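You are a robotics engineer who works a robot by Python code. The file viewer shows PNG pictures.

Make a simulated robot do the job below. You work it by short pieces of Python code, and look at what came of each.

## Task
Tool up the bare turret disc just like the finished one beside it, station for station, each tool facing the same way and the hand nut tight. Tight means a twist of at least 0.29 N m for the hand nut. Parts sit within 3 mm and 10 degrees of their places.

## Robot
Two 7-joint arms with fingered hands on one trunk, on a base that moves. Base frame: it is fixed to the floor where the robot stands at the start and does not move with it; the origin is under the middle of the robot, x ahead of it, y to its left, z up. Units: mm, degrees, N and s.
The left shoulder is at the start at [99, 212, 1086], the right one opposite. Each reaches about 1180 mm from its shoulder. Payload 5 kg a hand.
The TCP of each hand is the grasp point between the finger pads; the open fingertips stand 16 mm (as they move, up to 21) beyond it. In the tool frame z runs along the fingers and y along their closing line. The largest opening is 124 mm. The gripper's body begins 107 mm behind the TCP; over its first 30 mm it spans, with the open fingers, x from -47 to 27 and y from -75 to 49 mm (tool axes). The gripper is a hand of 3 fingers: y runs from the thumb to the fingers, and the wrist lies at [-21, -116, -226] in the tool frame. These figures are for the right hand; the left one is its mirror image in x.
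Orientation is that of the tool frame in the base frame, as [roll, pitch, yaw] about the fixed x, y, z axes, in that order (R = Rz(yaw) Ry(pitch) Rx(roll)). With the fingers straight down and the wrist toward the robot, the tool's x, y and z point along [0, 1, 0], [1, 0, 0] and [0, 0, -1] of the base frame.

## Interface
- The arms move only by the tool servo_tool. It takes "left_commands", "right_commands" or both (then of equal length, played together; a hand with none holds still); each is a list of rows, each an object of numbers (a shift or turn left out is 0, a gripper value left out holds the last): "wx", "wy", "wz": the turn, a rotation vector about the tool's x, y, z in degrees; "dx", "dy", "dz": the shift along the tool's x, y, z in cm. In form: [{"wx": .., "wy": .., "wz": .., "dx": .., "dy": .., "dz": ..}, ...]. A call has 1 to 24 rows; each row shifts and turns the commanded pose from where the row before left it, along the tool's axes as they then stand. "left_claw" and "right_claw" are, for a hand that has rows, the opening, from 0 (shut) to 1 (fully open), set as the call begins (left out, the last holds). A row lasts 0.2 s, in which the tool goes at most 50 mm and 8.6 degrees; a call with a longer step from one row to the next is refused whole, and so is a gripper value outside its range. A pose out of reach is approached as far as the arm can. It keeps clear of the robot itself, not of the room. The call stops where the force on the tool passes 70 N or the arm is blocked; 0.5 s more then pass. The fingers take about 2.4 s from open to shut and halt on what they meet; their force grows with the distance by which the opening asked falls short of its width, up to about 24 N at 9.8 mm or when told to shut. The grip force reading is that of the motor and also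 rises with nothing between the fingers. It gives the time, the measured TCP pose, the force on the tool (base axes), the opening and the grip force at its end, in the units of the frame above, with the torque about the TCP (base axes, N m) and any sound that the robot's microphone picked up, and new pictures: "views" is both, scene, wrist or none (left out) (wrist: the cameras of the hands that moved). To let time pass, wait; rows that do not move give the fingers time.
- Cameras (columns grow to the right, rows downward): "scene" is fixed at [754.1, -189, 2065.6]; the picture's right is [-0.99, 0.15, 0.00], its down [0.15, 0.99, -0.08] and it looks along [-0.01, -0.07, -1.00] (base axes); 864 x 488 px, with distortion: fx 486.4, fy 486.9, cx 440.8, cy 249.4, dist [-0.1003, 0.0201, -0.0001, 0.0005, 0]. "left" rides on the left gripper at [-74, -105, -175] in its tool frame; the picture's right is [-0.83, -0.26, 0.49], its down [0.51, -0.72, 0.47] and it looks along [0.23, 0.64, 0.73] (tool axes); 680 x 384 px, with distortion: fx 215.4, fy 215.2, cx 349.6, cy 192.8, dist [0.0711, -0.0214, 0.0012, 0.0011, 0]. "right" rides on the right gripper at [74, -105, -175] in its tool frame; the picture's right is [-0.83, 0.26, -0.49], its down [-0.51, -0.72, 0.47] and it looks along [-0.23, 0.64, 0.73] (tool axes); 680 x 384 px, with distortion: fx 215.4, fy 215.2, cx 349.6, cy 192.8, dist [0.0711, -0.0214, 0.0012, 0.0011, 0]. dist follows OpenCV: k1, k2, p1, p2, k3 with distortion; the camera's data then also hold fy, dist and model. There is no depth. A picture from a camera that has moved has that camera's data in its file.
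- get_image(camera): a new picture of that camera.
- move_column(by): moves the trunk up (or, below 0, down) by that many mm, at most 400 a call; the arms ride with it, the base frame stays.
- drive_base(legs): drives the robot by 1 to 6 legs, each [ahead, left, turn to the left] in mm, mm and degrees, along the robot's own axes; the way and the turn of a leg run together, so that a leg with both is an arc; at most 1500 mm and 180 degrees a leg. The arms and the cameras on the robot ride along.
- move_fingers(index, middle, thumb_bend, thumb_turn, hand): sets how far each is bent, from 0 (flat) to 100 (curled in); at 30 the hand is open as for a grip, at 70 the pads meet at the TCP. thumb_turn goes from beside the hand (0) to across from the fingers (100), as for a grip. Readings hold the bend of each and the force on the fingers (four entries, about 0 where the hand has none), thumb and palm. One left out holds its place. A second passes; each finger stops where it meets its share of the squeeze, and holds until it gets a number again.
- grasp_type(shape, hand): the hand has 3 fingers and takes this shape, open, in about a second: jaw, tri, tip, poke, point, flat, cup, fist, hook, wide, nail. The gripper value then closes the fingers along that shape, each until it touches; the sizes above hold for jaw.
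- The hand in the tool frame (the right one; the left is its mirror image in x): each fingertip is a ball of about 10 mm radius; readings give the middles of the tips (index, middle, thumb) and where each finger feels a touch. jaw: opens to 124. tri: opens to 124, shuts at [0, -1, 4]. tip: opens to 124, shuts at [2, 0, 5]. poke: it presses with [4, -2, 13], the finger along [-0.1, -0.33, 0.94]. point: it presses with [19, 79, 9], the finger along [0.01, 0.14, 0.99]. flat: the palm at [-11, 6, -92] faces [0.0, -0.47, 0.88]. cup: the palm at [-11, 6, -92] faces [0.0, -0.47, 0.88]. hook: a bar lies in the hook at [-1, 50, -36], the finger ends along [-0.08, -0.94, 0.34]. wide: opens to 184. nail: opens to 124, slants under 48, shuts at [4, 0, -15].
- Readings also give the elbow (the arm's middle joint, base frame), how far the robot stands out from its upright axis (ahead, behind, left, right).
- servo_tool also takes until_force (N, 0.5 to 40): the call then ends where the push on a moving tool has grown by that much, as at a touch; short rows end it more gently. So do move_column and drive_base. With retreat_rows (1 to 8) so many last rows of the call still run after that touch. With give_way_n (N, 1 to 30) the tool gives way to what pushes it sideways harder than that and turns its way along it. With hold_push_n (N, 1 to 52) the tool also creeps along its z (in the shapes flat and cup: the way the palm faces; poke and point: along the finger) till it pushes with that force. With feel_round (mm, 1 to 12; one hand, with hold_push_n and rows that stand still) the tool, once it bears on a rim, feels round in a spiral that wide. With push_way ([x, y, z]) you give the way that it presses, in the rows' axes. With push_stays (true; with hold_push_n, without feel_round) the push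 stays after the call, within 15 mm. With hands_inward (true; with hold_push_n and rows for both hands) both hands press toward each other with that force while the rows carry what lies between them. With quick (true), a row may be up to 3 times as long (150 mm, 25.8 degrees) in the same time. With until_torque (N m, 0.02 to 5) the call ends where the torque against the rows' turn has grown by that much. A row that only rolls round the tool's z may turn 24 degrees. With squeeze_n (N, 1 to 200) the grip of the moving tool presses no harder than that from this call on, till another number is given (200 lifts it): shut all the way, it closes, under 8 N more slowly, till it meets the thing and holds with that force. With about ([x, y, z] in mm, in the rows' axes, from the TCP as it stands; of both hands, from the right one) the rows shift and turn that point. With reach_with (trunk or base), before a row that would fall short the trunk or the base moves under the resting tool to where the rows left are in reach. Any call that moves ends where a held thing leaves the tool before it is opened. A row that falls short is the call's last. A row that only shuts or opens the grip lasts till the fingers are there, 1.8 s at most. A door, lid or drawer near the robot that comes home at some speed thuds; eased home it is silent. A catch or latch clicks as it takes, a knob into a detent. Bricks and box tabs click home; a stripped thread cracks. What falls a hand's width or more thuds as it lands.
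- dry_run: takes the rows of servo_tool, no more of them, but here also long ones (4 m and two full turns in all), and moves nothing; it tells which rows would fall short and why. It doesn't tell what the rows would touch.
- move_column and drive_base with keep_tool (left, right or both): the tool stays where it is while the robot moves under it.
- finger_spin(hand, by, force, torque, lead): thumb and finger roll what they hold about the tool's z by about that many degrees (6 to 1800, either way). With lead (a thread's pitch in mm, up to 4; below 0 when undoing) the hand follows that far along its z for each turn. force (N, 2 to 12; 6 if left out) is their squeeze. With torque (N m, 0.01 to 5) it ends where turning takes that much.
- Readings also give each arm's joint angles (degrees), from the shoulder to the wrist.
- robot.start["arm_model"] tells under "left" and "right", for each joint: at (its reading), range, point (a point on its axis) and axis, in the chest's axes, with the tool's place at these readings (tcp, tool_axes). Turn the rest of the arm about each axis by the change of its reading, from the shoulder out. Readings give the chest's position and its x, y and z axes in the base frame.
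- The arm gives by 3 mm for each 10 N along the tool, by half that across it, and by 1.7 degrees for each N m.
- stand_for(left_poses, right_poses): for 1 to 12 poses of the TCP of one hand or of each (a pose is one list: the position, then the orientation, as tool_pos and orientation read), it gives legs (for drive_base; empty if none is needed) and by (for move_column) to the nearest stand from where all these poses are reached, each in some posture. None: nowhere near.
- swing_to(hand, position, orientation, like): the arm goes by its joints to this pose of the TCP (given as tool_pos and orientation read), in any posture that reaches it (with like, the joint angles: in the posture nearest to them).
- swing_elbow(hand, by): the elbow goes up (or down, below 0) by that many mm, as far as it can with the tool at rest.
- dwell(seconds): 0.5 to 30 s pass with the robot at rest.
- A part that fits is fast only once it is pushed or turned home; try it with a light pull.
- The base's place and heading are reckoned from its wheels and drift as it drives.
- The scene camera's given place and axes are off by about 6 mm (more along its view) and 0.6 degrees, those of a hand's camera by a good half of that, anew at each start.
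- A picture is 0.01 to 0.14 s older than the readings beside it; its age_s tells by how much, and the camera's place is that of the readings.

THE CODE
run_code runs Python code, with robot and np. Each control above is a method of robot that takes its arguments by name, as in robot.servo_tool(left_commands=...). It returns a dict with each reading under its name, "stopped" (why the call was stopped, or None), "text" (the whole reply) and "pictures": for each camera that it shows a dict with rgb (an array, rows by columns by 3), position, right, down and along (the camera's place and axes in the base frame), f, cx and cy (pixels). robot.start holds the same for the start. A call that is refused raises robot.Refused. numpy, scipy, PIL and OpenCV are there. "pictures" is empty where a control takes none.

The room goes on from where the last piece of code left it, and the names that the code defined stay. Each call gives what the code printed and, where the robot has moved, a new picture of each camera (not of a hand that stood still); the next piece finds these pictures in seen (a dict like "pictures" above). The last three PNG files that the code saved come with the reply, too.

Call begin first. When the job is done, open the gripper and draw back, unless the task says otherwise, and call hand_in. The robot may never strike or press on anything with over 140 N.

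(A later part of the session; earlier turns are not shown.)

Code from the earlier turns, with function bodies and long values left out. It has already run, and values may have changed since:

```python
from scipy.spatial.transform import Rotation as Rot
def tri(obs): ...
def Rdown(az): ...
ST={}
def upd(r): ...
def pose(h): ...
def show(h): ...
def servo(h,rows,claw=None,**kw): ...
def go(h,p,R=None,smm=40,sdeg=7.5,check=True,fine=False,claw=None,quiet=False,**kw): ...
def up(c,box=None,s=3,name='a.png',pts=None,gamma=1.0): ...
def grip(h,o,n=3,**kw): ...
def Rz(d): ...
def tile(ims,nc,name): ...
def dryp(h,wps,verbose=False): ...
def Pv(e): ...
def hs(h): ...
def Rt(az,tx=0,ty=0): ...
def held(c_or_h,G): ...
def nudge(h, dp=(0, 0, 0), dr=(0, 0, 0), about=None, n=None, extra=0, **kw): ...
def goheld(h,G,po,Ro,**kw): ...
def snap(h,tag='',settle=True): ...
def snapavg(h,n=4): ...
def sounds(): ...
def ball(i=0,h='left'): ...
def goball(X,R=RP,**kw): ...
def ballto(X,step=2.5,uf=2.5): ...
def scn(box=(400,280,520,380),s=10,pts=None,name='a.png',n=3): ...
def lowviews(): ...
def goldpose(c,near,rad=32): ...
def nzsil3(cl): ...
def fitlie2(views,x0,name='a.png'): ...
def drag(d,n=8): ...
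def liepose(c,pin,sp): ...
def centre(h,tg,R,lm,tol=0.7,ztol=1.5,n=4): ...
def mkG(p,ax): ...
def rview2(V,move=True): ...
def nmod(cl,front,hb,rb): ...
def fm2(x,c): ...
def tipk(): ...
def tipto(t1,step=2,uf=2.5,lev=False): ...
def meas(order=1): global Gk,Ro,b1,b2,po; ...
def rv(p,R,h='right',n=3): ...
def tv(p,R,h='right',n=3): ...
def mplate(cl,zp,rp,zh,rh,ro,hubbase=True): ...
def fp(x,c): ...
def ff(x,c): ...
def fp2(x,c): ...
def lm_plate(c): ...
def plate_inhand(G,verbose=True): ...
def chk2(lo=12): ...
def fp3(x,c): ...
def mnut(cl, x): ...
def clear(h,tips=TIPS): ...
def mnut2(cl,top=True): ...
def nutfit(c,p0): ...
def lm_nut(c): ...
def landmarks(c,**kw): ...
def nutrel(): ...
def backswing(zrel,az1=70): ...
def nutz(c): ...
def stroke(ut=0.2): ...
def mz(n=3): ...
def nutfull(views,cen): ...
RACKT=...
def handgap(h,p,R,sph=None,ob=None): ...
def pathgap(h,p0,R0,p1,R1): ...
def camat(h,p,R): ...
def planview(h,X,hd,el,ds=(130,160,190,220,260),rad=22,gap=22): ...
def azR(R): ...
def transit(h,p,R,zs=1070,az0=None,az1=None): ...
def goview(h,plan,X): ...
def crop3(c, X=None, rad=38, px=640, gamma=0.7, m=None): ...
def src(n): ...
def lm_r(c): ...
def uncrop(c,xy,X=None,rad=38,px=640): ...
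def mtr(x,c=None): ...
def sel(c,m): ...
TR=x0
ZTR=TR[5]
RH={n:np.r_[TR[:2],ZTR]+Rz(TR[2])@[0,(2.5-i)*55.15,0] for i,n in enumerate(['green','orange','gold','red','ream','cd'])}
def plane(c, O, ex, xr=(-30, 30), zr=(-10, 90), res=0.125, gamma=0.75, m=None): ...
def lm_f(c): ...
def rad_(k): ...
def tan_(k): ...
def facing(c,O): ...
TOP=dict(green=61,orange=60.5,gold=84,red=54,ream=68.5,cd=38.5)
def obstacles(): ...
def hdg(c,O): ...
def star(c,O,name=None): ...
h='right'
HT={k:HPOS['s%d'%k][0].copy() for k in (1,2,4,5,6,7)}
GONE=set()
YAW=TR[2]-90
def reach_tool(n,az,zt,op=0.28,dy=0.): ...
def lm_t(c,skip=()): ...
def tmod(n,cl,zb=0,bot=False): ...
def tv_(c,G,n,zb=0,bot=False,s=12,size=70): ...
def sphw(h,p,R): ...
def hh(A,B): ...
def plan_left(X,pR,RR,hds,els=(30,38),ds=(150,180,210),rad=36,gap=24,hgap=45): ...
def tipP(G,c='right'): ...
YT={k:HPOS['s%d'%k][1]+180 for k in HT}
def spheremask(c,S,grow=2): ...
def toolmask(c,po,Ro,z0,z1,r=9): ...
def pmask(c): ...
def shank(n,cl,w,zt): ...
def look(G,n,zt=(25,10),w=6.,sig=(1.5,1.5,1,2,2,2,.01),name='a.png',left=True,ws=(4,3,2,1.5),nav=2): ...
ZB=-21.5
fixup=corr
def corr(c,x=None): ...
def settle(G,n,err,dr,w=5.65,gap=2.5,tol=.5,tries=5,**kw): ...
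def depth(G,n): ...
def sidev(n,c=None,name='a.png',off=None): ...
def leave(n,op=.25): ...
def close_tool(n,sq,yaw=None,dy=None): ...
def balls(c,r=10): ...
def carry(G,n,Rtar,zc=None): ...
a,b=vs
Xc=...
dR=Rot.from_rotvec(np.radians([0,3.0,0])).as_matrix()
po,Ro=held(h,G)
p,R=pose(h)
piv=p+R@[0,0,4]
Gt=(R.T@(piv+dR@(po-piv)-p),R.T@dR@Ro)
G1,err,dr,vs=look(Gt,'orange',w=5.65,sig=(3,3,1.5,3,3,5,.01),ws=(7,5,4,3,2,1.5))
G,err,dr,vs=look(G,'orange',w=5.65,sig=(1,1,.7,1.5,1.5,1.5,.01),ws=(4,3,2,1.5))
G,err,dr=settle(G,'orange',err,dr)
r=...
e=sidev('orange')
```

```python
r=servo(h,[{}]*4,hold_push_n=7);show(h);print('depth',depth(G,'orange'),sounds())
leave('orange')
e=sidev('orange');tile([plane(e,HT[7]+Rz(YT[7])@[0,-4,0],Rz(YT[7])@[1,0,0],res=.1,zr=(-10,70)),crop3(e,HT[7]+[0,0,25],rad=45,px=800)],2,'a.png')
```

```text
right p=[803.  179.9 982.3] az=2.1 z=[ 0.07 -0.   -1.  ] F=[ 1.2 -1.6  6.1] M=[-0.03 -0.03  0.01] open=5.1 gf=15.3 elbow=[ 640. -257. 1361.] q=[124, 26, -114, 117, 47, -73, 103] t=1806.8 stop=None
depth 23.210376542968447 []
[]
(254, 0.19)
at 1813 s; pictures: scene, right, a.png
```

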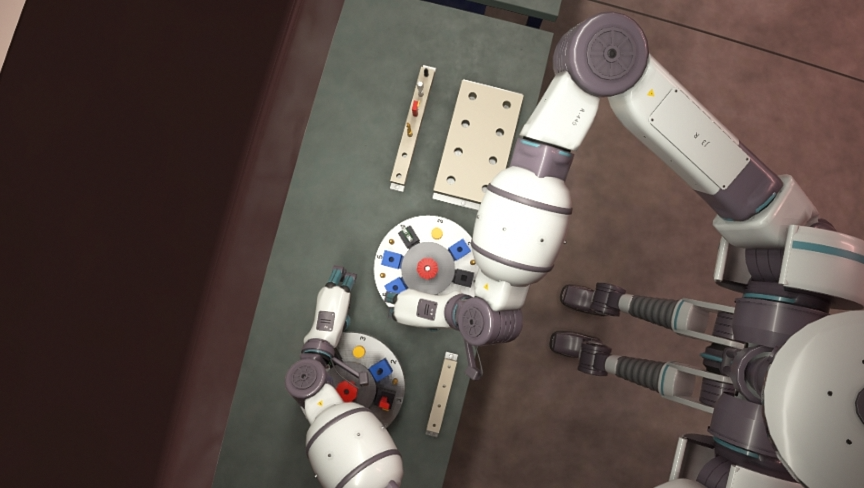

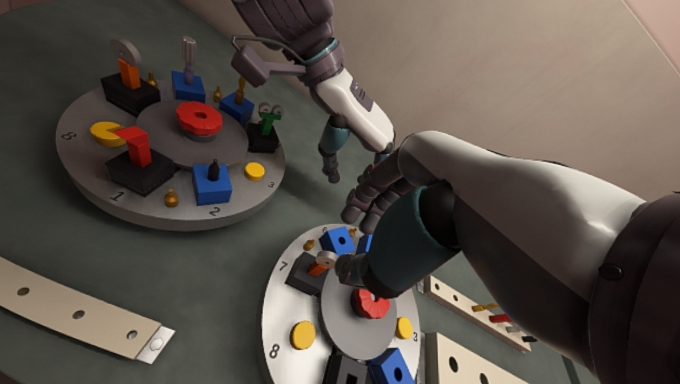

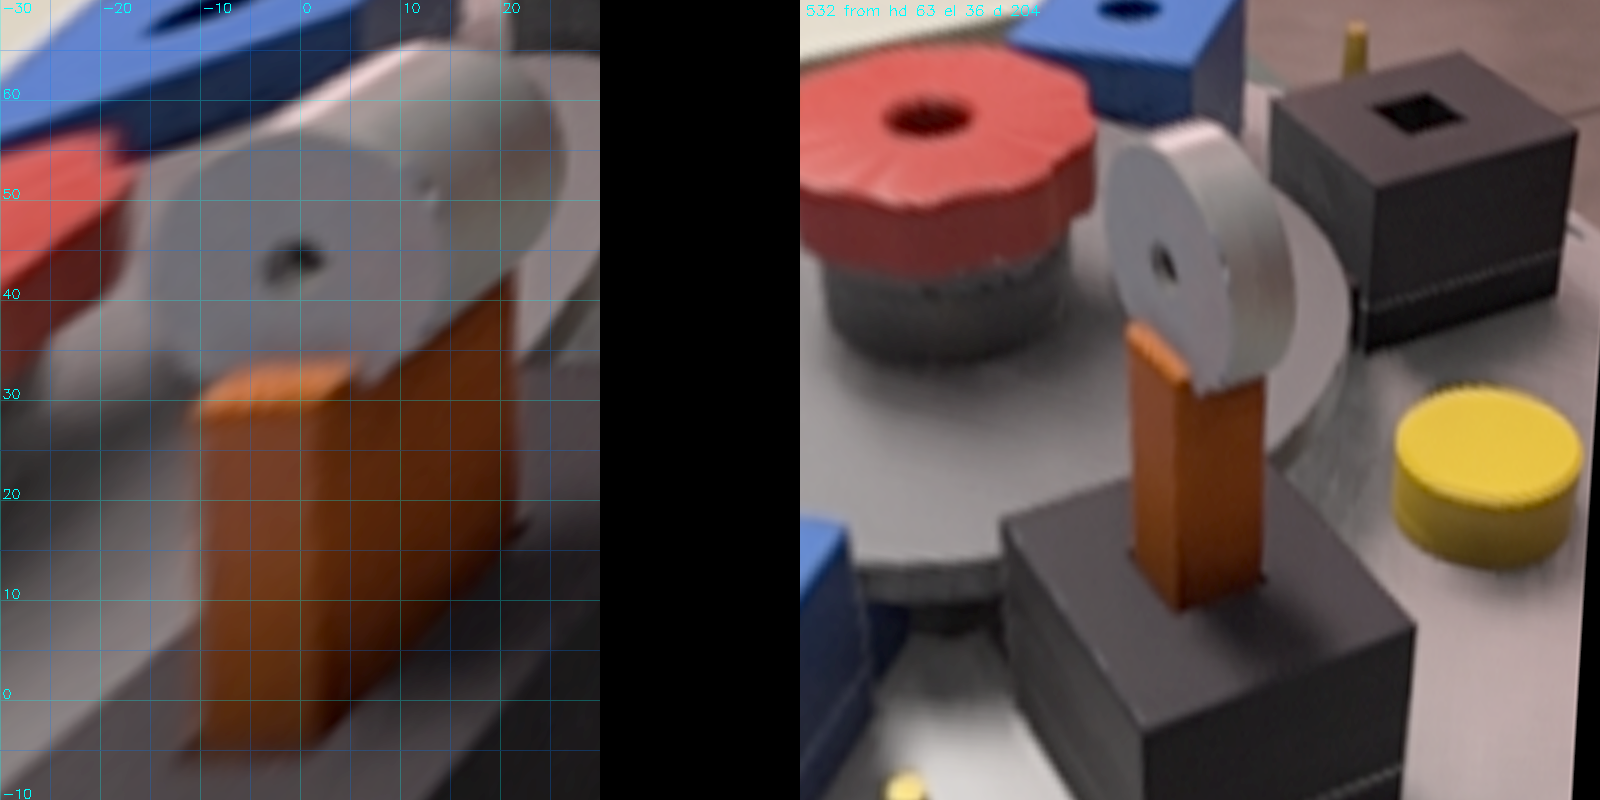

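```python
p,R=pose(h);go(h,np.r_[p[:2],1075],R,smm=20,quiet=True)
transit(h,np.r_[RH['red'][:2],1030],Rdown(TR[2]),zs=1075);show(h)
upd(robot.grasp_type(shape='tip',hand='right'));print(ST[h+'_opening'],ST[h+'_fingertips'])
for o in (0.3,0.2,0.1,0.05):
    grip(h,o,n=3);print(ST[h+'_opening'],ST[h+'_fingertips'],ST[h+'_bend'])
c=snap(h);up(c,(250,100,480,330),4,'a.png')
grip(h,.28,n=3)
w=[(RH['red']+[0,0,35],Rdown(0.6)),(np.r_[RH['red'][:2],1050],Rdown(0.6)),(np.r_[HT[1][:2],1050],Rdown(-89)),(HT[1]+[0,0,30],Rdown(-89))];print(dryp(h,w))
```

```text
right p=[ 937.6 -282.5 1032.3] az=1.0 z=[ 0. -0. -1.] F=[ 0.1  0.2 -0.4] M=[ 0.01 -0.03  0.01] open=32.8 gf=0.1 elbow=[ 434. -500. 1349.] q=[132, 64, -119, 97, 73, -47, 41] t=1818.5 stop=None
110.8 [[0.9, 71.2, 3.6], [-12.6, -3.9, -54.4], [-0.6, -71.0, 3.4]]
37.5 [[1.7, 28.0, 5.4], [-13.6, -4.3, -57.0], [0.0, -29.3, 3.3]] [57.0, 93.0, 58.0, 100.0]
25.0 [[2.1, 22.3, 4.8], [-13.1, -3.7, -55.4], [0.1, -22.7, 4.2]] [61.0, 93.0, 62.0, 100.0]
12.2 [[3.2, 14.1, 4.8], [-13.2, -4.6, -56.5], [0.0, -13.8, 3.6]] [66.0, 93.0, 67.0, 100.0]
5.8 [[3.4, 10.8, 4.2], [-12.7, -5.0, -58.7], [0.0, -11.1, 2.7]] [68.0, 94.0, 69.0, 100.0]
every row is in reach
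at 1829 s; pictures: scene, right, a.png
```

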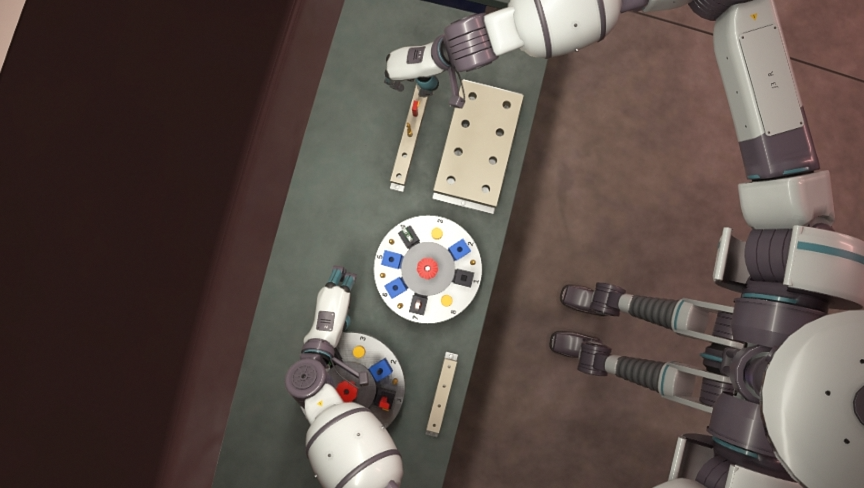

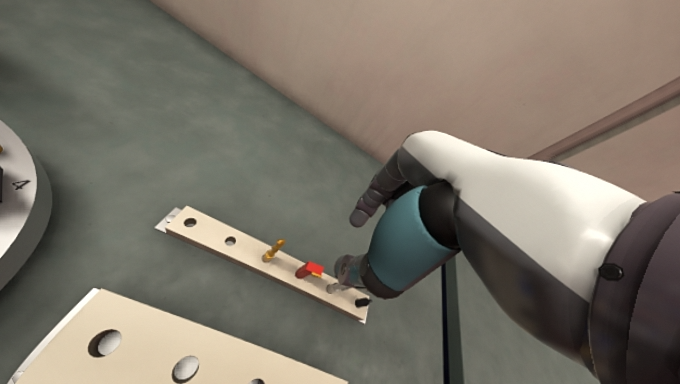

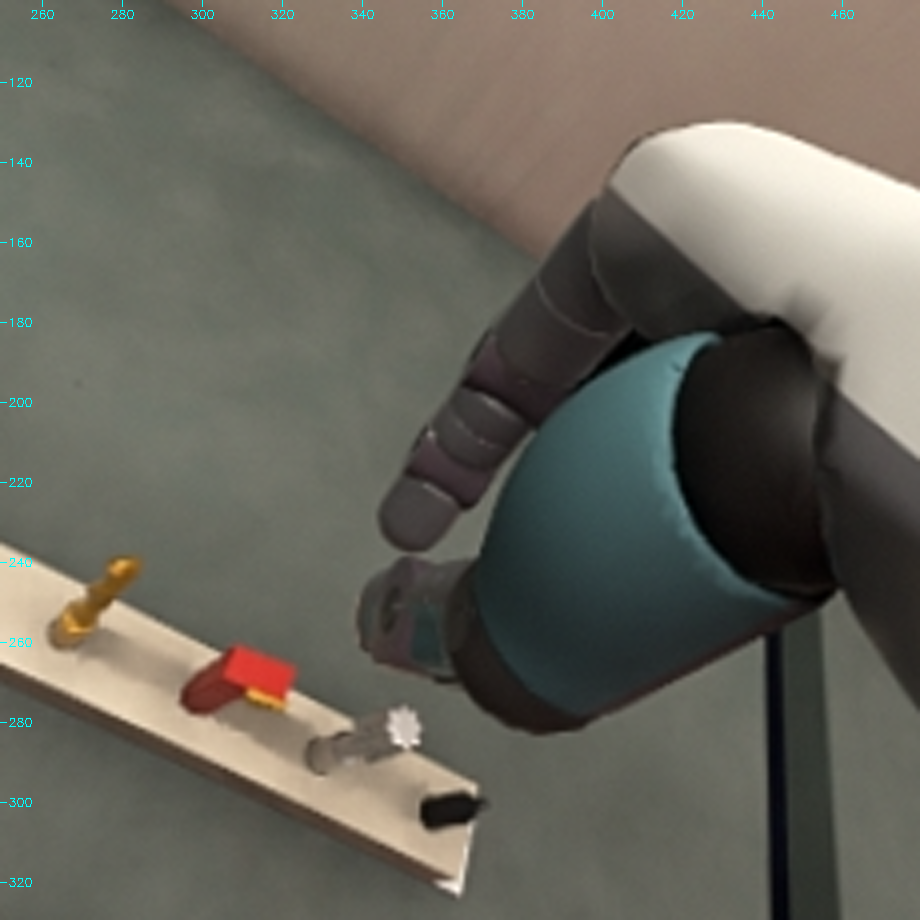

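```python
RH['red']=RH['red']+np.array([0,-0.4,0])
def reach_tool(n,az,zt,op=0.28,dy=0.,dx=-0.3):
    h='right';R=Rdown(az);tg=RH[n]+[0,0,zt]-R@[dx,dy,0]
    top=np.r_[tg[:2],ZTR+TOP[n]+24]
    p0,R0=pose(h);hi=np.r_[tg[:2],max(985,top[2])]
    transit(h,hi+[0,0,15],R,zs=1075);grip(h,op,n=2)
    go(h,top,R,smm=15,quiet=True)
    e=centre(h,top,R,lm_t,tol=1.2,ztol=3,n=3)
    d=tg-e['pose'][0];r=nudge(h,d*[.7,.7,1],n=int(abs(d[2])/4)+1,until_force=3)
    if r['stopped']:show(h);raise RuntimeError('touched on the way down')
    e=centre(h,tg,R,lm_t,tol=.7,ztol=.8,n=5);show(h)
    return e
e=reach_tool('red',TR[2]-3,39,dx=1.5,op=.3)
G,e0=close_tool('red',14)
r=nudge(h,(0,0,9),n=4,until_force=8);show(h);hs(h)
c1=snapavg(h,3);tile([tv_(e,(e['pose'][1].T@(RH['red']-e['pose'][0]),G[1]),'red',s=9),tv_(e0,G,'red',s=9),tv_(c1,G,'red',-9,s=9)],3,'a.png')
```

```text
err [-1.68 -0.82  1.59] (95, 0.14)
  err [-0.46 -0.83 -0.02] (97, 0.13)
  err [-0.44 -0.02 -0.21] (88, 0.1)
right p=[ 937.1 -286.5  905.5] az=-2.6 z=[-0.   -0.01 -1.  ] F=[ 0.1  0.2 -0.1] M=[-0.01 -0.01 -0.02] open=35.8 gf=0.0 elbow=[ 453. -488. 1300.] q=[119, 62, -119, 94, 60, -40, 54] t=1836.6 stop=None
right p=[ 937.3 -286.5  905.1] az=-2.6 z=[-0. -0. -1.] F=[ 1.  -0.3  1. ] M=[-0.02 -0.03  0.01] open=6.4 gf=14.4 elbow=[ 453. -488. 1300.] q=[119, 62, -119, 94, 60, -40, 54] t=1839.2 stop=None
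  fingers [13.0, 0.0, 0.1, 0.1, 12.3, 0.0] [[3.6, 10.6, 5.4], [-13.0, -3.8, -71.1], [0.3, -16.2, 2.9]] [[2.9, 3.0, 6.1], None, [0.8, -8.7, 2.7]] | []
refine d [-0.14  0.45  0.18 -0.03  0.02 -0.05] sd [0.2  0.18 0.33 0.1  0.11 0.06] (88, 0.11)
G [ 1.64 -0.68 38.82]
right p=[ 936.9 -288.5  912.4] az=-2.6 z=[-0. -0. -1.] F=[ 0.9  0.8 -1.2] M=[-0.   -0.02 -0.02] open=6.9 gf=14.6 elbow=[ 456. -487. 1306.] q=[122, 62, -120, 94, 61, -40, 54] t=1841.0 stop=None
  fingers [13.2, 0.0, 0.1, 0.1, 12.7, 0.0] [[3.6, 10.6, 5.4], [-13.3, -2.8, -71.6], [0.3, -16.2, 2.9]] [[2.8, 4.0, 4.9], None, [0.9, -7.4, 3.0]] | []
at 1842 s; pictures: scene, right, a.png
```

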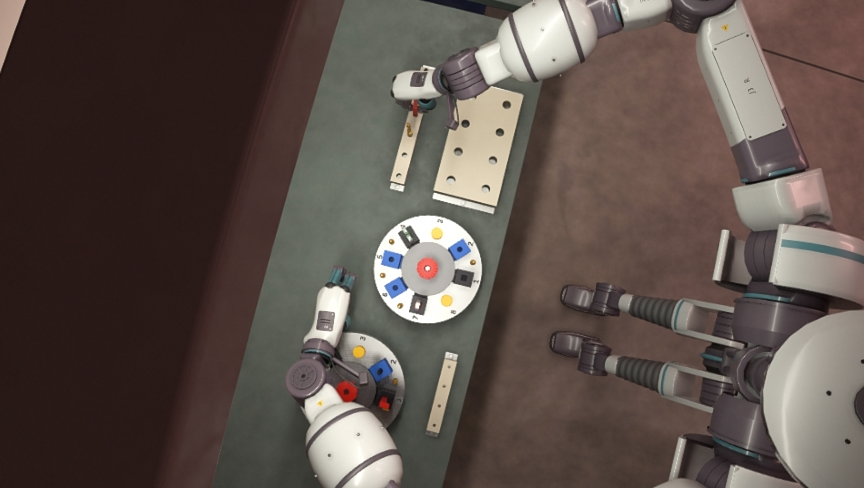

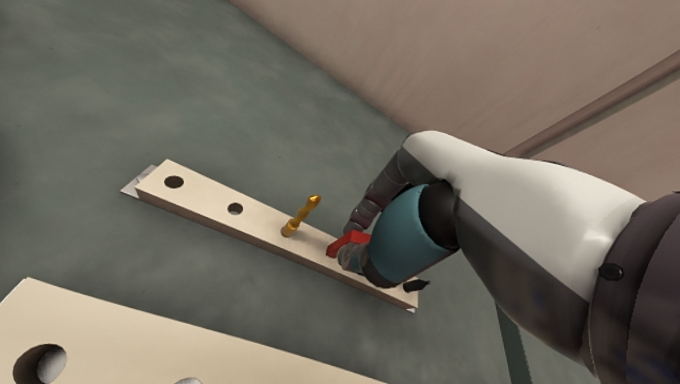

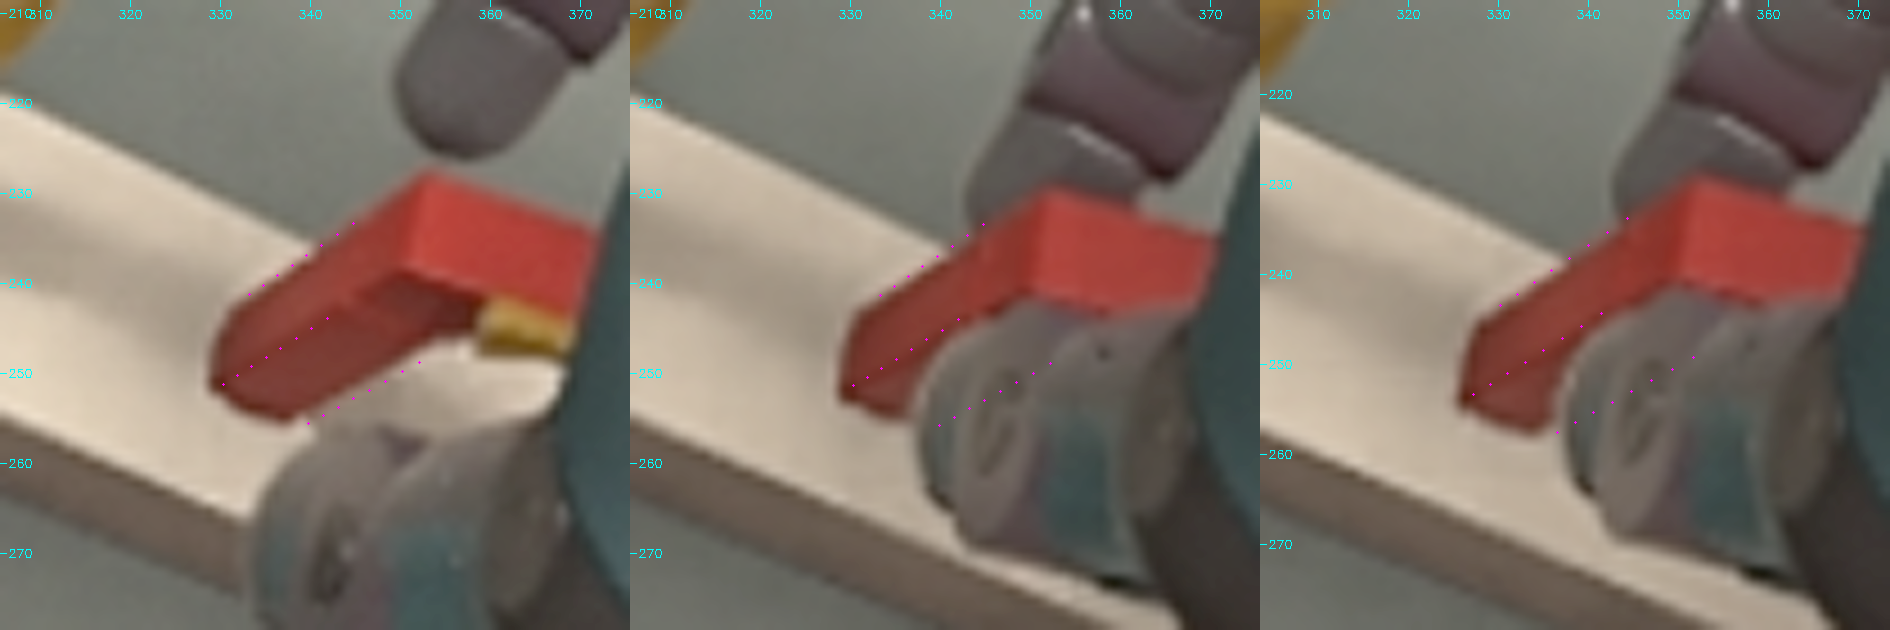

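```python
X=HT[1]+[0,0,16];pl=plan_left(X,HT[1]+[0,0,66],Rdown(-92),(-15,0,15,30,120,140),els=(25,33),ds=(200,240,280),hgap=70)
for o in pl[:10]:
    R=Rt(*o[1:4]);print(o[1:4],o[4].round(0),o[5:],'wrist',(o[4]+R@[21,-116,-226]).round(),'gap',hh(sphw('left',o[4],R),sphw('right',HT[1]+[0,0,66],Rdown(-92))).round())
```

```text
(-30, -20, 0) [763. 294. 941.] (35, 280, 120, 25) wrist [ 612.  405. 1114.] gap 91.0
(-20, -30, -15) [772. 280. 957.] (48, 280, 120, 25) wrist [ 597.  416. 1083.] gap 101.0
(-160, -20, 0) [787. -88. 953.] (39, 240, -15, 33) wrist [ 970.  -44. 1126.] gap 77.0
(-20, -10, -15) [735. 274. 936.] (35, 280, 120, 33) wrist [ 617.  397. 1126.] gap 88.0
(-10, -10, -15) [736. 298. 936.] (35, 280, 120, 33) wrist [ 599.  399. 1126.] gap 88.0
(-150, -20, 15) [840. -85. 978.] (33, 240, 0, 33) wrist [ 985.   35. 1149.] gap 82.0
(-120, -30, 15) [943.  12. 994.] (29, 280, 30, 25) wrist [1026.  211. 1130.] gap 128.0
(-140, -20, 15) [896. -35. 999.] (34, 280, 15, 33) wrist [1019.  109. 1170.] gap 102.0
(-130, -50, 0) [ 847.    4. 1071.] (38, 280, 30, 33) wrist [1023.  180. 1127.] gap 74.0
(-140, -30, 15) [ 881.  -44. 1028.] (36, 280, 15, 33) wrist [1026.  114. 1164.] gap 101.0
at 1842 s; pictures: none, as the robot has not moved
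```

```python
o=pl[0];R=Rt(*o[1:4]);p0,R0=pose('left')
wps=[(np.r_[p0[:2],1085],R0),(np.r_[o[4][:2],1085],R),(o[4],R)];print(dryp('left',wps))
q,Q=p0,R0
for w,Wr in wps:print(pathgap('left',q,Q,w,Wr));q,Q=w,Wr
transit('left',o[4],R,zs=1085);show('left');clear('left');hs('right')
cl=snap('left');up(cl,None,2,'a.png')
```

```text
every row is in reach
46.08905601707352
95.72075044856389
35.18122374225493
left p=[760.6 296.  942.2] az=-29.8 z=[ 0.29 -0.17 -0.94] F=[-0.3 -0.9 -0.4] M=[ 0.03  0.01 -0.01] open=29.6 gf=0.2 elbow=[ 414.  762. 1288.] q=[117, 65, -121, 129, 12, -33, 80] t=1848.4 stop=None
   clear: forearm 241.0 hand 139.0 cam 241.0
  fingers [13.0, 0.1, 0.0, 0.0, 12.4, 0.0] [[3.2, 10.1, 4.6], [-13.3, -2.8, -71.6], [1.5, -15.8, 3.2]] [[3.2, 3.9, 5.6], None, [0.8, -8.4, 2.3]] | []
at 1849 s; pictures: scene, left, a.png
```

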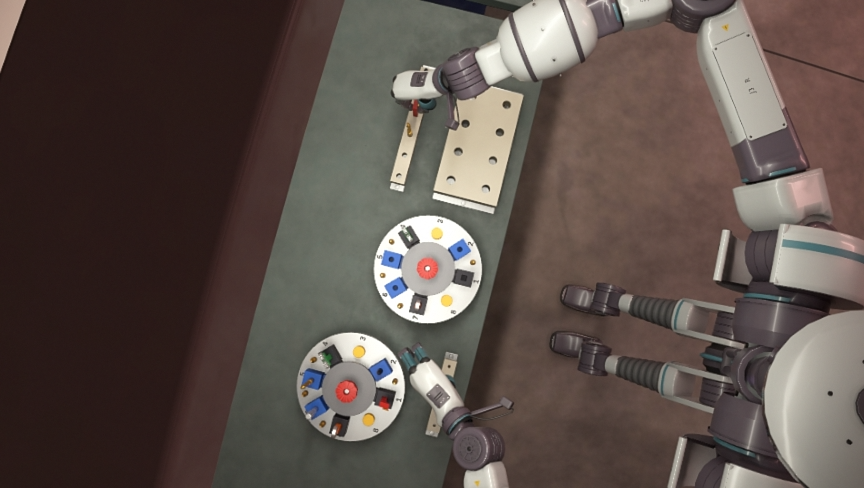

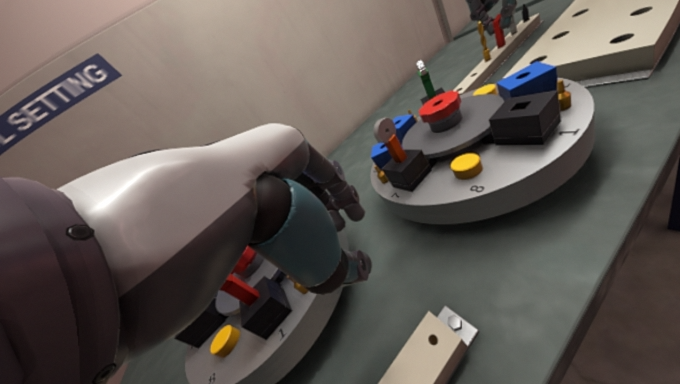

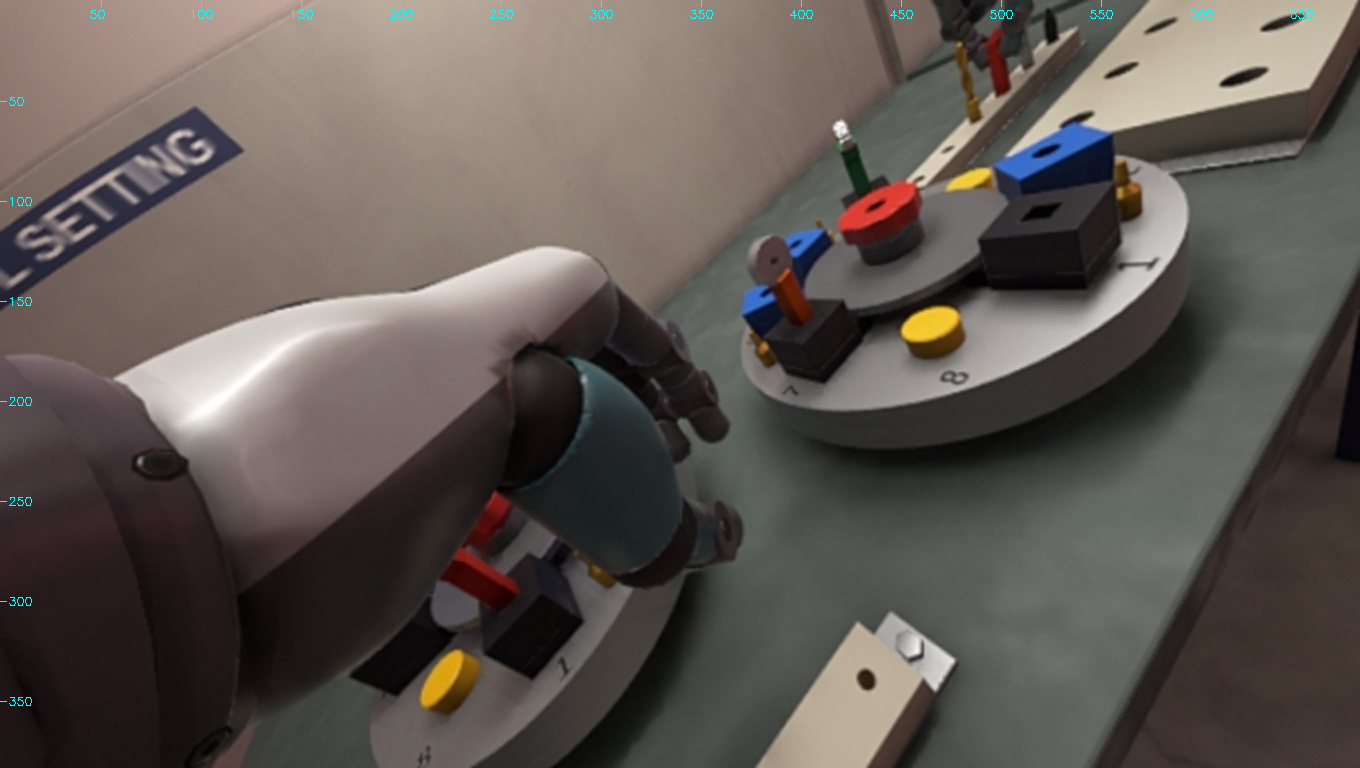

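```python
Rtar=Rz(YT[1]);n='red'
r=nudge(h,(0,0,24),n=7,until_force=8);assert not r['stopped'];hs(h)
RACKT.pop(n);GONE.add(n)
po,Ro=held(h,G);goheld(h,G,np.r_[po[:2],1025],Ro,smm=15,quiet=True);hs(h)
c2=snapavg(h,2)
goheld(h,G,(800,-40,1025),Rz(YAW-45),smm=20,sdeg=6);hs(h)
goheld(h,G,np.r_[HT[1][:2],1025],Rtar,smm=20,sdeg=6);hs(h)
print('gap',hh(sphw('left',*pose('left')),sphw('right',*pose('right'))))
c3=snapavg(h,2);tile([tv_(c2,G,'red',ZB,True),tv_(c3,G,'red',ZB,True)],2,'a.png')
```

```text
fingers [12.6, 0.0, 0.0, 0.0, 12.6, 0.0] [[3.2, 10.1, 4.6], [-13.3, -2.8, -71.6], [0.3, -16.1, 3.5]] [[2.1, 3.7, 5.0], None, [1.3, -8.1, 3.5]] | []
  fingers [12.7, 0.0, 0.0, 0.1, 12.7, 0.0] [[3.2, 10.1, 4.6], [-13.3, -2.8, -71.6], [0.3, -16.1, 3.5]] [[2.3, 3.8, 3.7], None, [1.1, -7.9, 3.1]] | []
right p=[ 798.4  -40.1 1063.2] az=-47.8 z=[-0. -0. -1.] F=[-0.2  1.1 -1.2] M=[-0.02 -0.01  0.04] open=7.3 gf=13.9 elbow=[ 562. -376. 1393.] q=[130, 42, -111, 120, 66, -98, 125] t=1856.9 stop=None
  fingers [12.6, 0.0, 0.0, 0.0, 12.6, 0.0] [[3.2, 10.1, 4.6], [-13.3, -2.8, -71.6], [0.3, -16.1, 3.5]] [[2.8, 3.9, 5.3], None, [0.8, -8.2, 3.6]] | []
right p=[ 712.6   87.4 1064.3] az=-91.7 z=[-0.01 -0.   -1.  ] F=[-0.2 -0.2  0.1] M=[ 0.   -0.01  0.02] open=7.2 gf=13.7 elbow=[ 593. -142. 1549.] q=[148, 11, -130, 112, 113, -89, 172] t=1859.7 stop=None
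  fingers [12.5, 0.0, 0.1, 0.0, 12.4, 0.0] [[3.2, 10.1, 4.6], [-13.3, -2.8, -71.6], [0.3, -16.1, 3.5]] [[2.6, 4.3, 5.3], None, [1.3, -7.4, 3.5]] | []
gap 118.08828685252672
at 1860 s; pictures: scene, right, a.png
```

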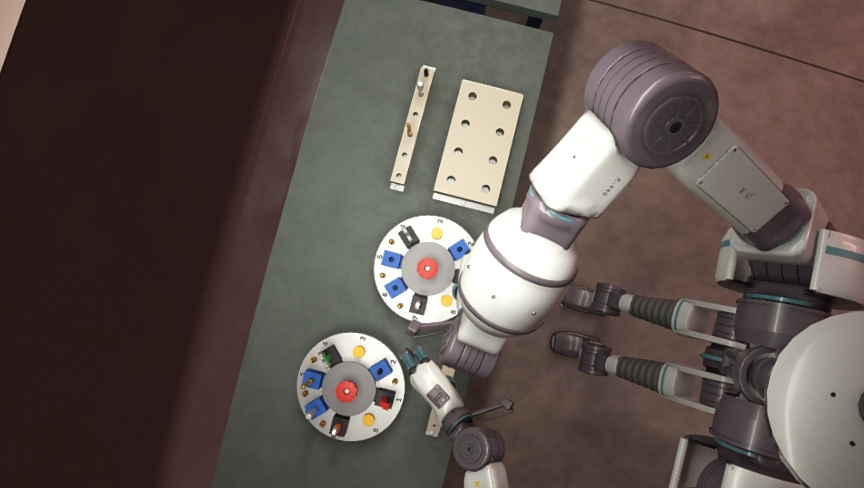

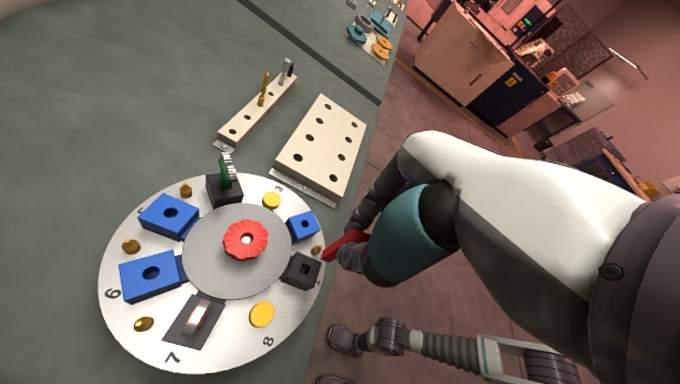

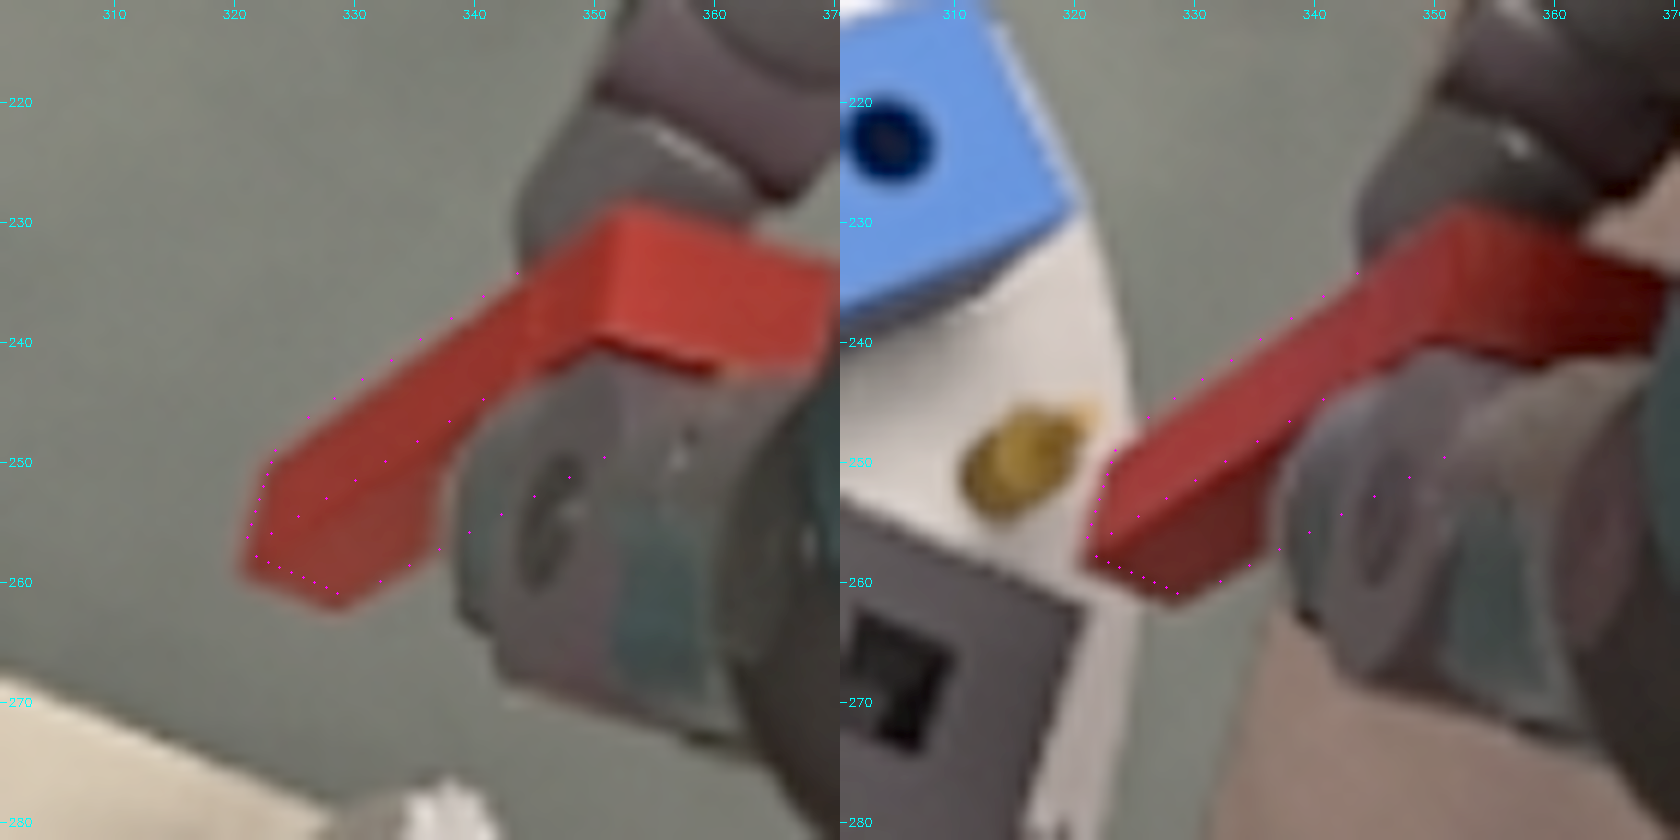

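```python
print([j['range'] for j in robot.start['arm_model']['right']['joints']] if 'joints' in robot.start['arm_model']['right'] else robot.start['arm_model']['right'].keys())
G=(G[0]+[0,-1.5,0],G[1])
goheld(h,G,HT[1]+[0,0,-ZB+13],Rtar,smm=10,until_force=4);hs(h)
G1,err,dr,vs=look(G,'red',w=5.65,sig=(2,2,1,2,2,4,.01),ws=(5,4,3,2,1.5),zt=(25,8))
```

```text
dict_keys(['at', 'range', 'point', 'axis', 'slides', 'tcp', 'tool_axes'])
right p=[ 714.2   85.  1008. ] az=-92.1 z=[-0. -0. -1.] F=[ 0.3 -1.  -0.1] M=[-0.02 -0.01  0.  ] open=7.2 gf=13.7 elbow=[ 598.  -92. 1550.] q=[148, 5, -138, 111, 114, -79, 173] t=1863.6 stop=None
  fingers [12.5, 0.1, 0.1, 0.0, 12.4, 0.0] [[3.2, 10.1, 4.6], [-13.3, -2.8, -71.6], [0.3, -16.1, 3.5]] [[2.3, 3.3, 5.4], None, [1.5, -8.4, 3.5]] | []
fit [1.18 1.19 1.3  0.88 0.5  4.01 0.  ] sd [0.17 0.26 0.21 0.77 0.53 1.03 0.01] n 84 med|r| 0.22
  q [(309, 0.17), (222, 0.17)] hole-tip [ -2.01   0.55 -12.91] rot [-0.66 -0.29 -3.87] G [ 2.98 -3.08 37.52]
at 1865 s; pictures: scene, right, a.png
```

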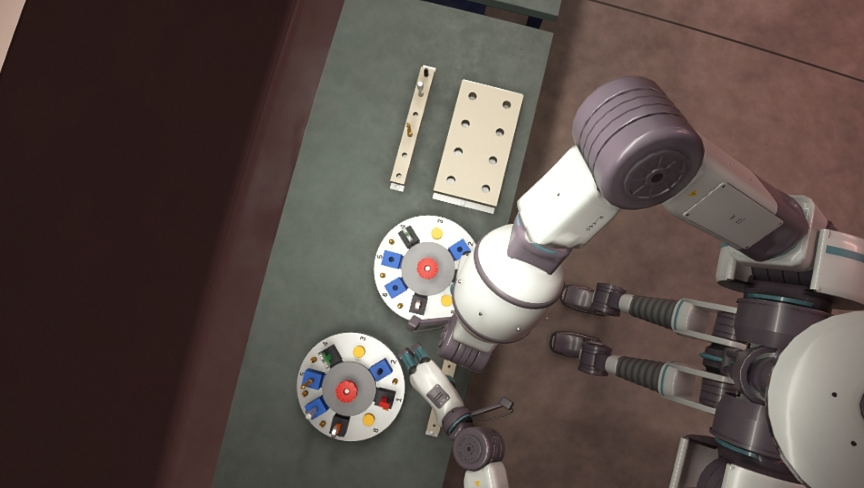

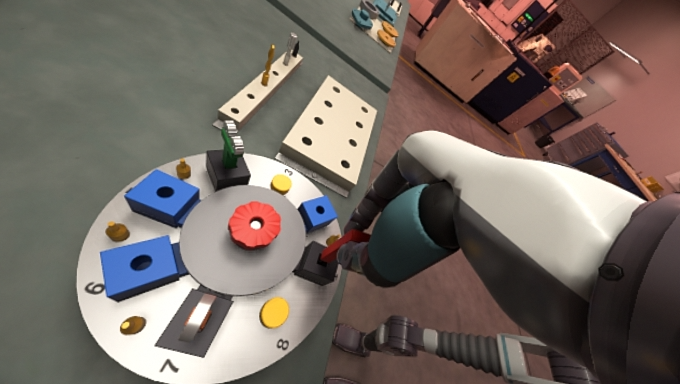

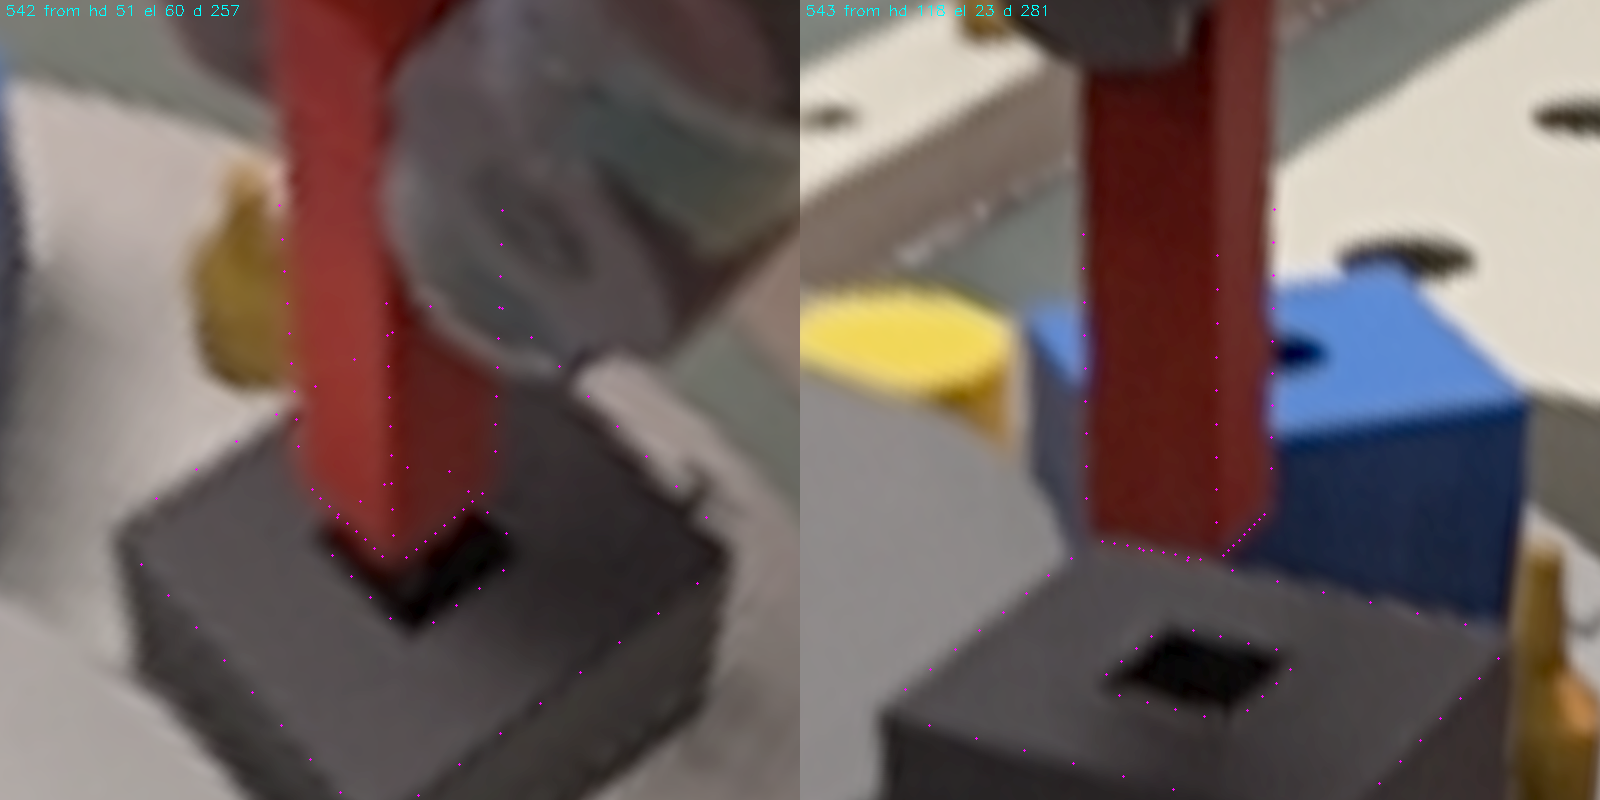

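```python
G=G1;print(robot.start['arm_model']['right']['range'])
def hp(G,po,Ro):R=Ro@G[1].T;return (np.array(po)-R@G[0],R)
t=dryp(h,[hp(G,HT[1]+[0,0,-ZB+6],Rtar),hp(G,HT[1]+[0,0,-5],Rtar)]);print(t)
if t.startswith('every'):
    fixup(G,err,dr,7,g=1,gr=1);show(h)
    G,err,dr,vs=look(G,'red',w=5.65,sig=(1,1,.7,1.5,1.5,2,.01),ws=(4,3,2,1.5),zt=(25,8))
    G,err,dr=settle(G,'red',err,dr,zt=(25,8));hs(h);show(h)
```

```text
[[-66.0, 170.0], [-23.0, 147.0], [-147.0, 147.0], [2.0, 144.0], [-164.0, 164.0], [-115.0, 115.0], [-172.0, 172.0]]
every row is in reach
right p=[ 712.5   84.8 1000.3] az=-96.4 z=[ 0.   -0.01 -1.  ] F=[-0.1  0.5 -0.6] M=[0.01 0.03 0.01] open=7.2 gf=14.3 elbow=[ 589.  -55. 1565.] q=[150, 0, -143, 110, 120, -74, 173] t=1865.7 stop=None
fit [-0.09  0.13 -0.43  0.56  0.28  0.79  0.  ] sd [0.17 0.23 0.25 0.7  0.54 0.99 0.01] n 83 med|r| 0.27
  q [(304, 0.17), (210, 0.17)] hole-tip [-0.14  1.21 -5.87] rot [-0.82 -0.33 -0.69] G [ 3.   -3.01 37.95]
fit [-0.06 -0.09  0.28 -0.04 -0.14 -0.06 -0.  ] sd [0.14 0.19 0.22 0.51 0.41 0.57 0.01] n 78 med|r| 0.16
  q [(303, 0.17), (200, 0.17)] hole-tip [ 0.38 -0.68 -2.72] rot [-0.38 -0.07 -0.17] G [ 2.91 -2.91 37.67]
fit [ 0.02  0.08  0.06 -0.07 -0.04 -0.13 -0.  ] sd [0.14 0.19 0.22 0.51 0.42 0.58 0.01] n 78 med|r| 0.16
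  q [(301, 0.18), (198, 0.16)] hole-tip [ 0.36 -0.58 -2.77] rot [-0.33 -0.03 -0.03] G [ 2.9  -3.02 37.61]
fit [ 0.83  0.49 -0.05  0.05 -0.43  0.29  0.  ] sd [0.15 0.21 0.24 0.53 0.44 0.58 0.01] n 78 med|r| 0.24
  q [(300, 0.17), (197, 0.17)] hole-tip [-1.74 -0.33 -2.39] rot [-0.33  0.37 -0.32] G [ 3.51 -3.56 37.65]
fit [ 0.38 -0.33 -0.23  0.12 -0.51  0.25  0.  ] sd [0.15 0.2  0.23 0.52 0.43 0.58 0.01] n 74 med|r| 0.17
  q [(300, 0.18), (197, 0.17)] hole-tip [-1.29  0.22 -2.04] rot [-0.45  0.83 -0.56] G [ 3.74 -3.22 37.89]
fit [ 0.14  1.48 -0.61  0.34 -0.36 -0.75  0.  ] sd [0.19 0.22 0.23 0.55 0.49 0.62 0.01] n 84 med|r| 0.37
  q [(299, 0.17), (197, 0.17)] hole-tip [-0.4  -2.09 -1.84] rot [-0.63  0.78  0.19] G [ 3.59 -4.58 38.48]
  fingers [12.2, 0.1, 0.0, 0.0, 12.1, 0.0] [[3.2, 11.1, 6.5], [-13.3, -2.8, -71.6], [1.9, -15.4, 3.2]] [[2.8, 5.6, 5.1], None, [2.7, -6.8, 2.4]] | []
right p=[711.3  87.9 996.6] az=-96.7 z=[-0.   -0.02 -1.  ] F=[ 0.3  0.2 -0.5] M=[ 0.03 -0.03 -0.01] open=5.8 gf=13.7 elbow=[ 587.  -46. 1560.] q=[151, -1, -144, 109, 122, -74, 172] t=1875.2 stop=None
at 1875 s; pictures: scene, right, a.png
```

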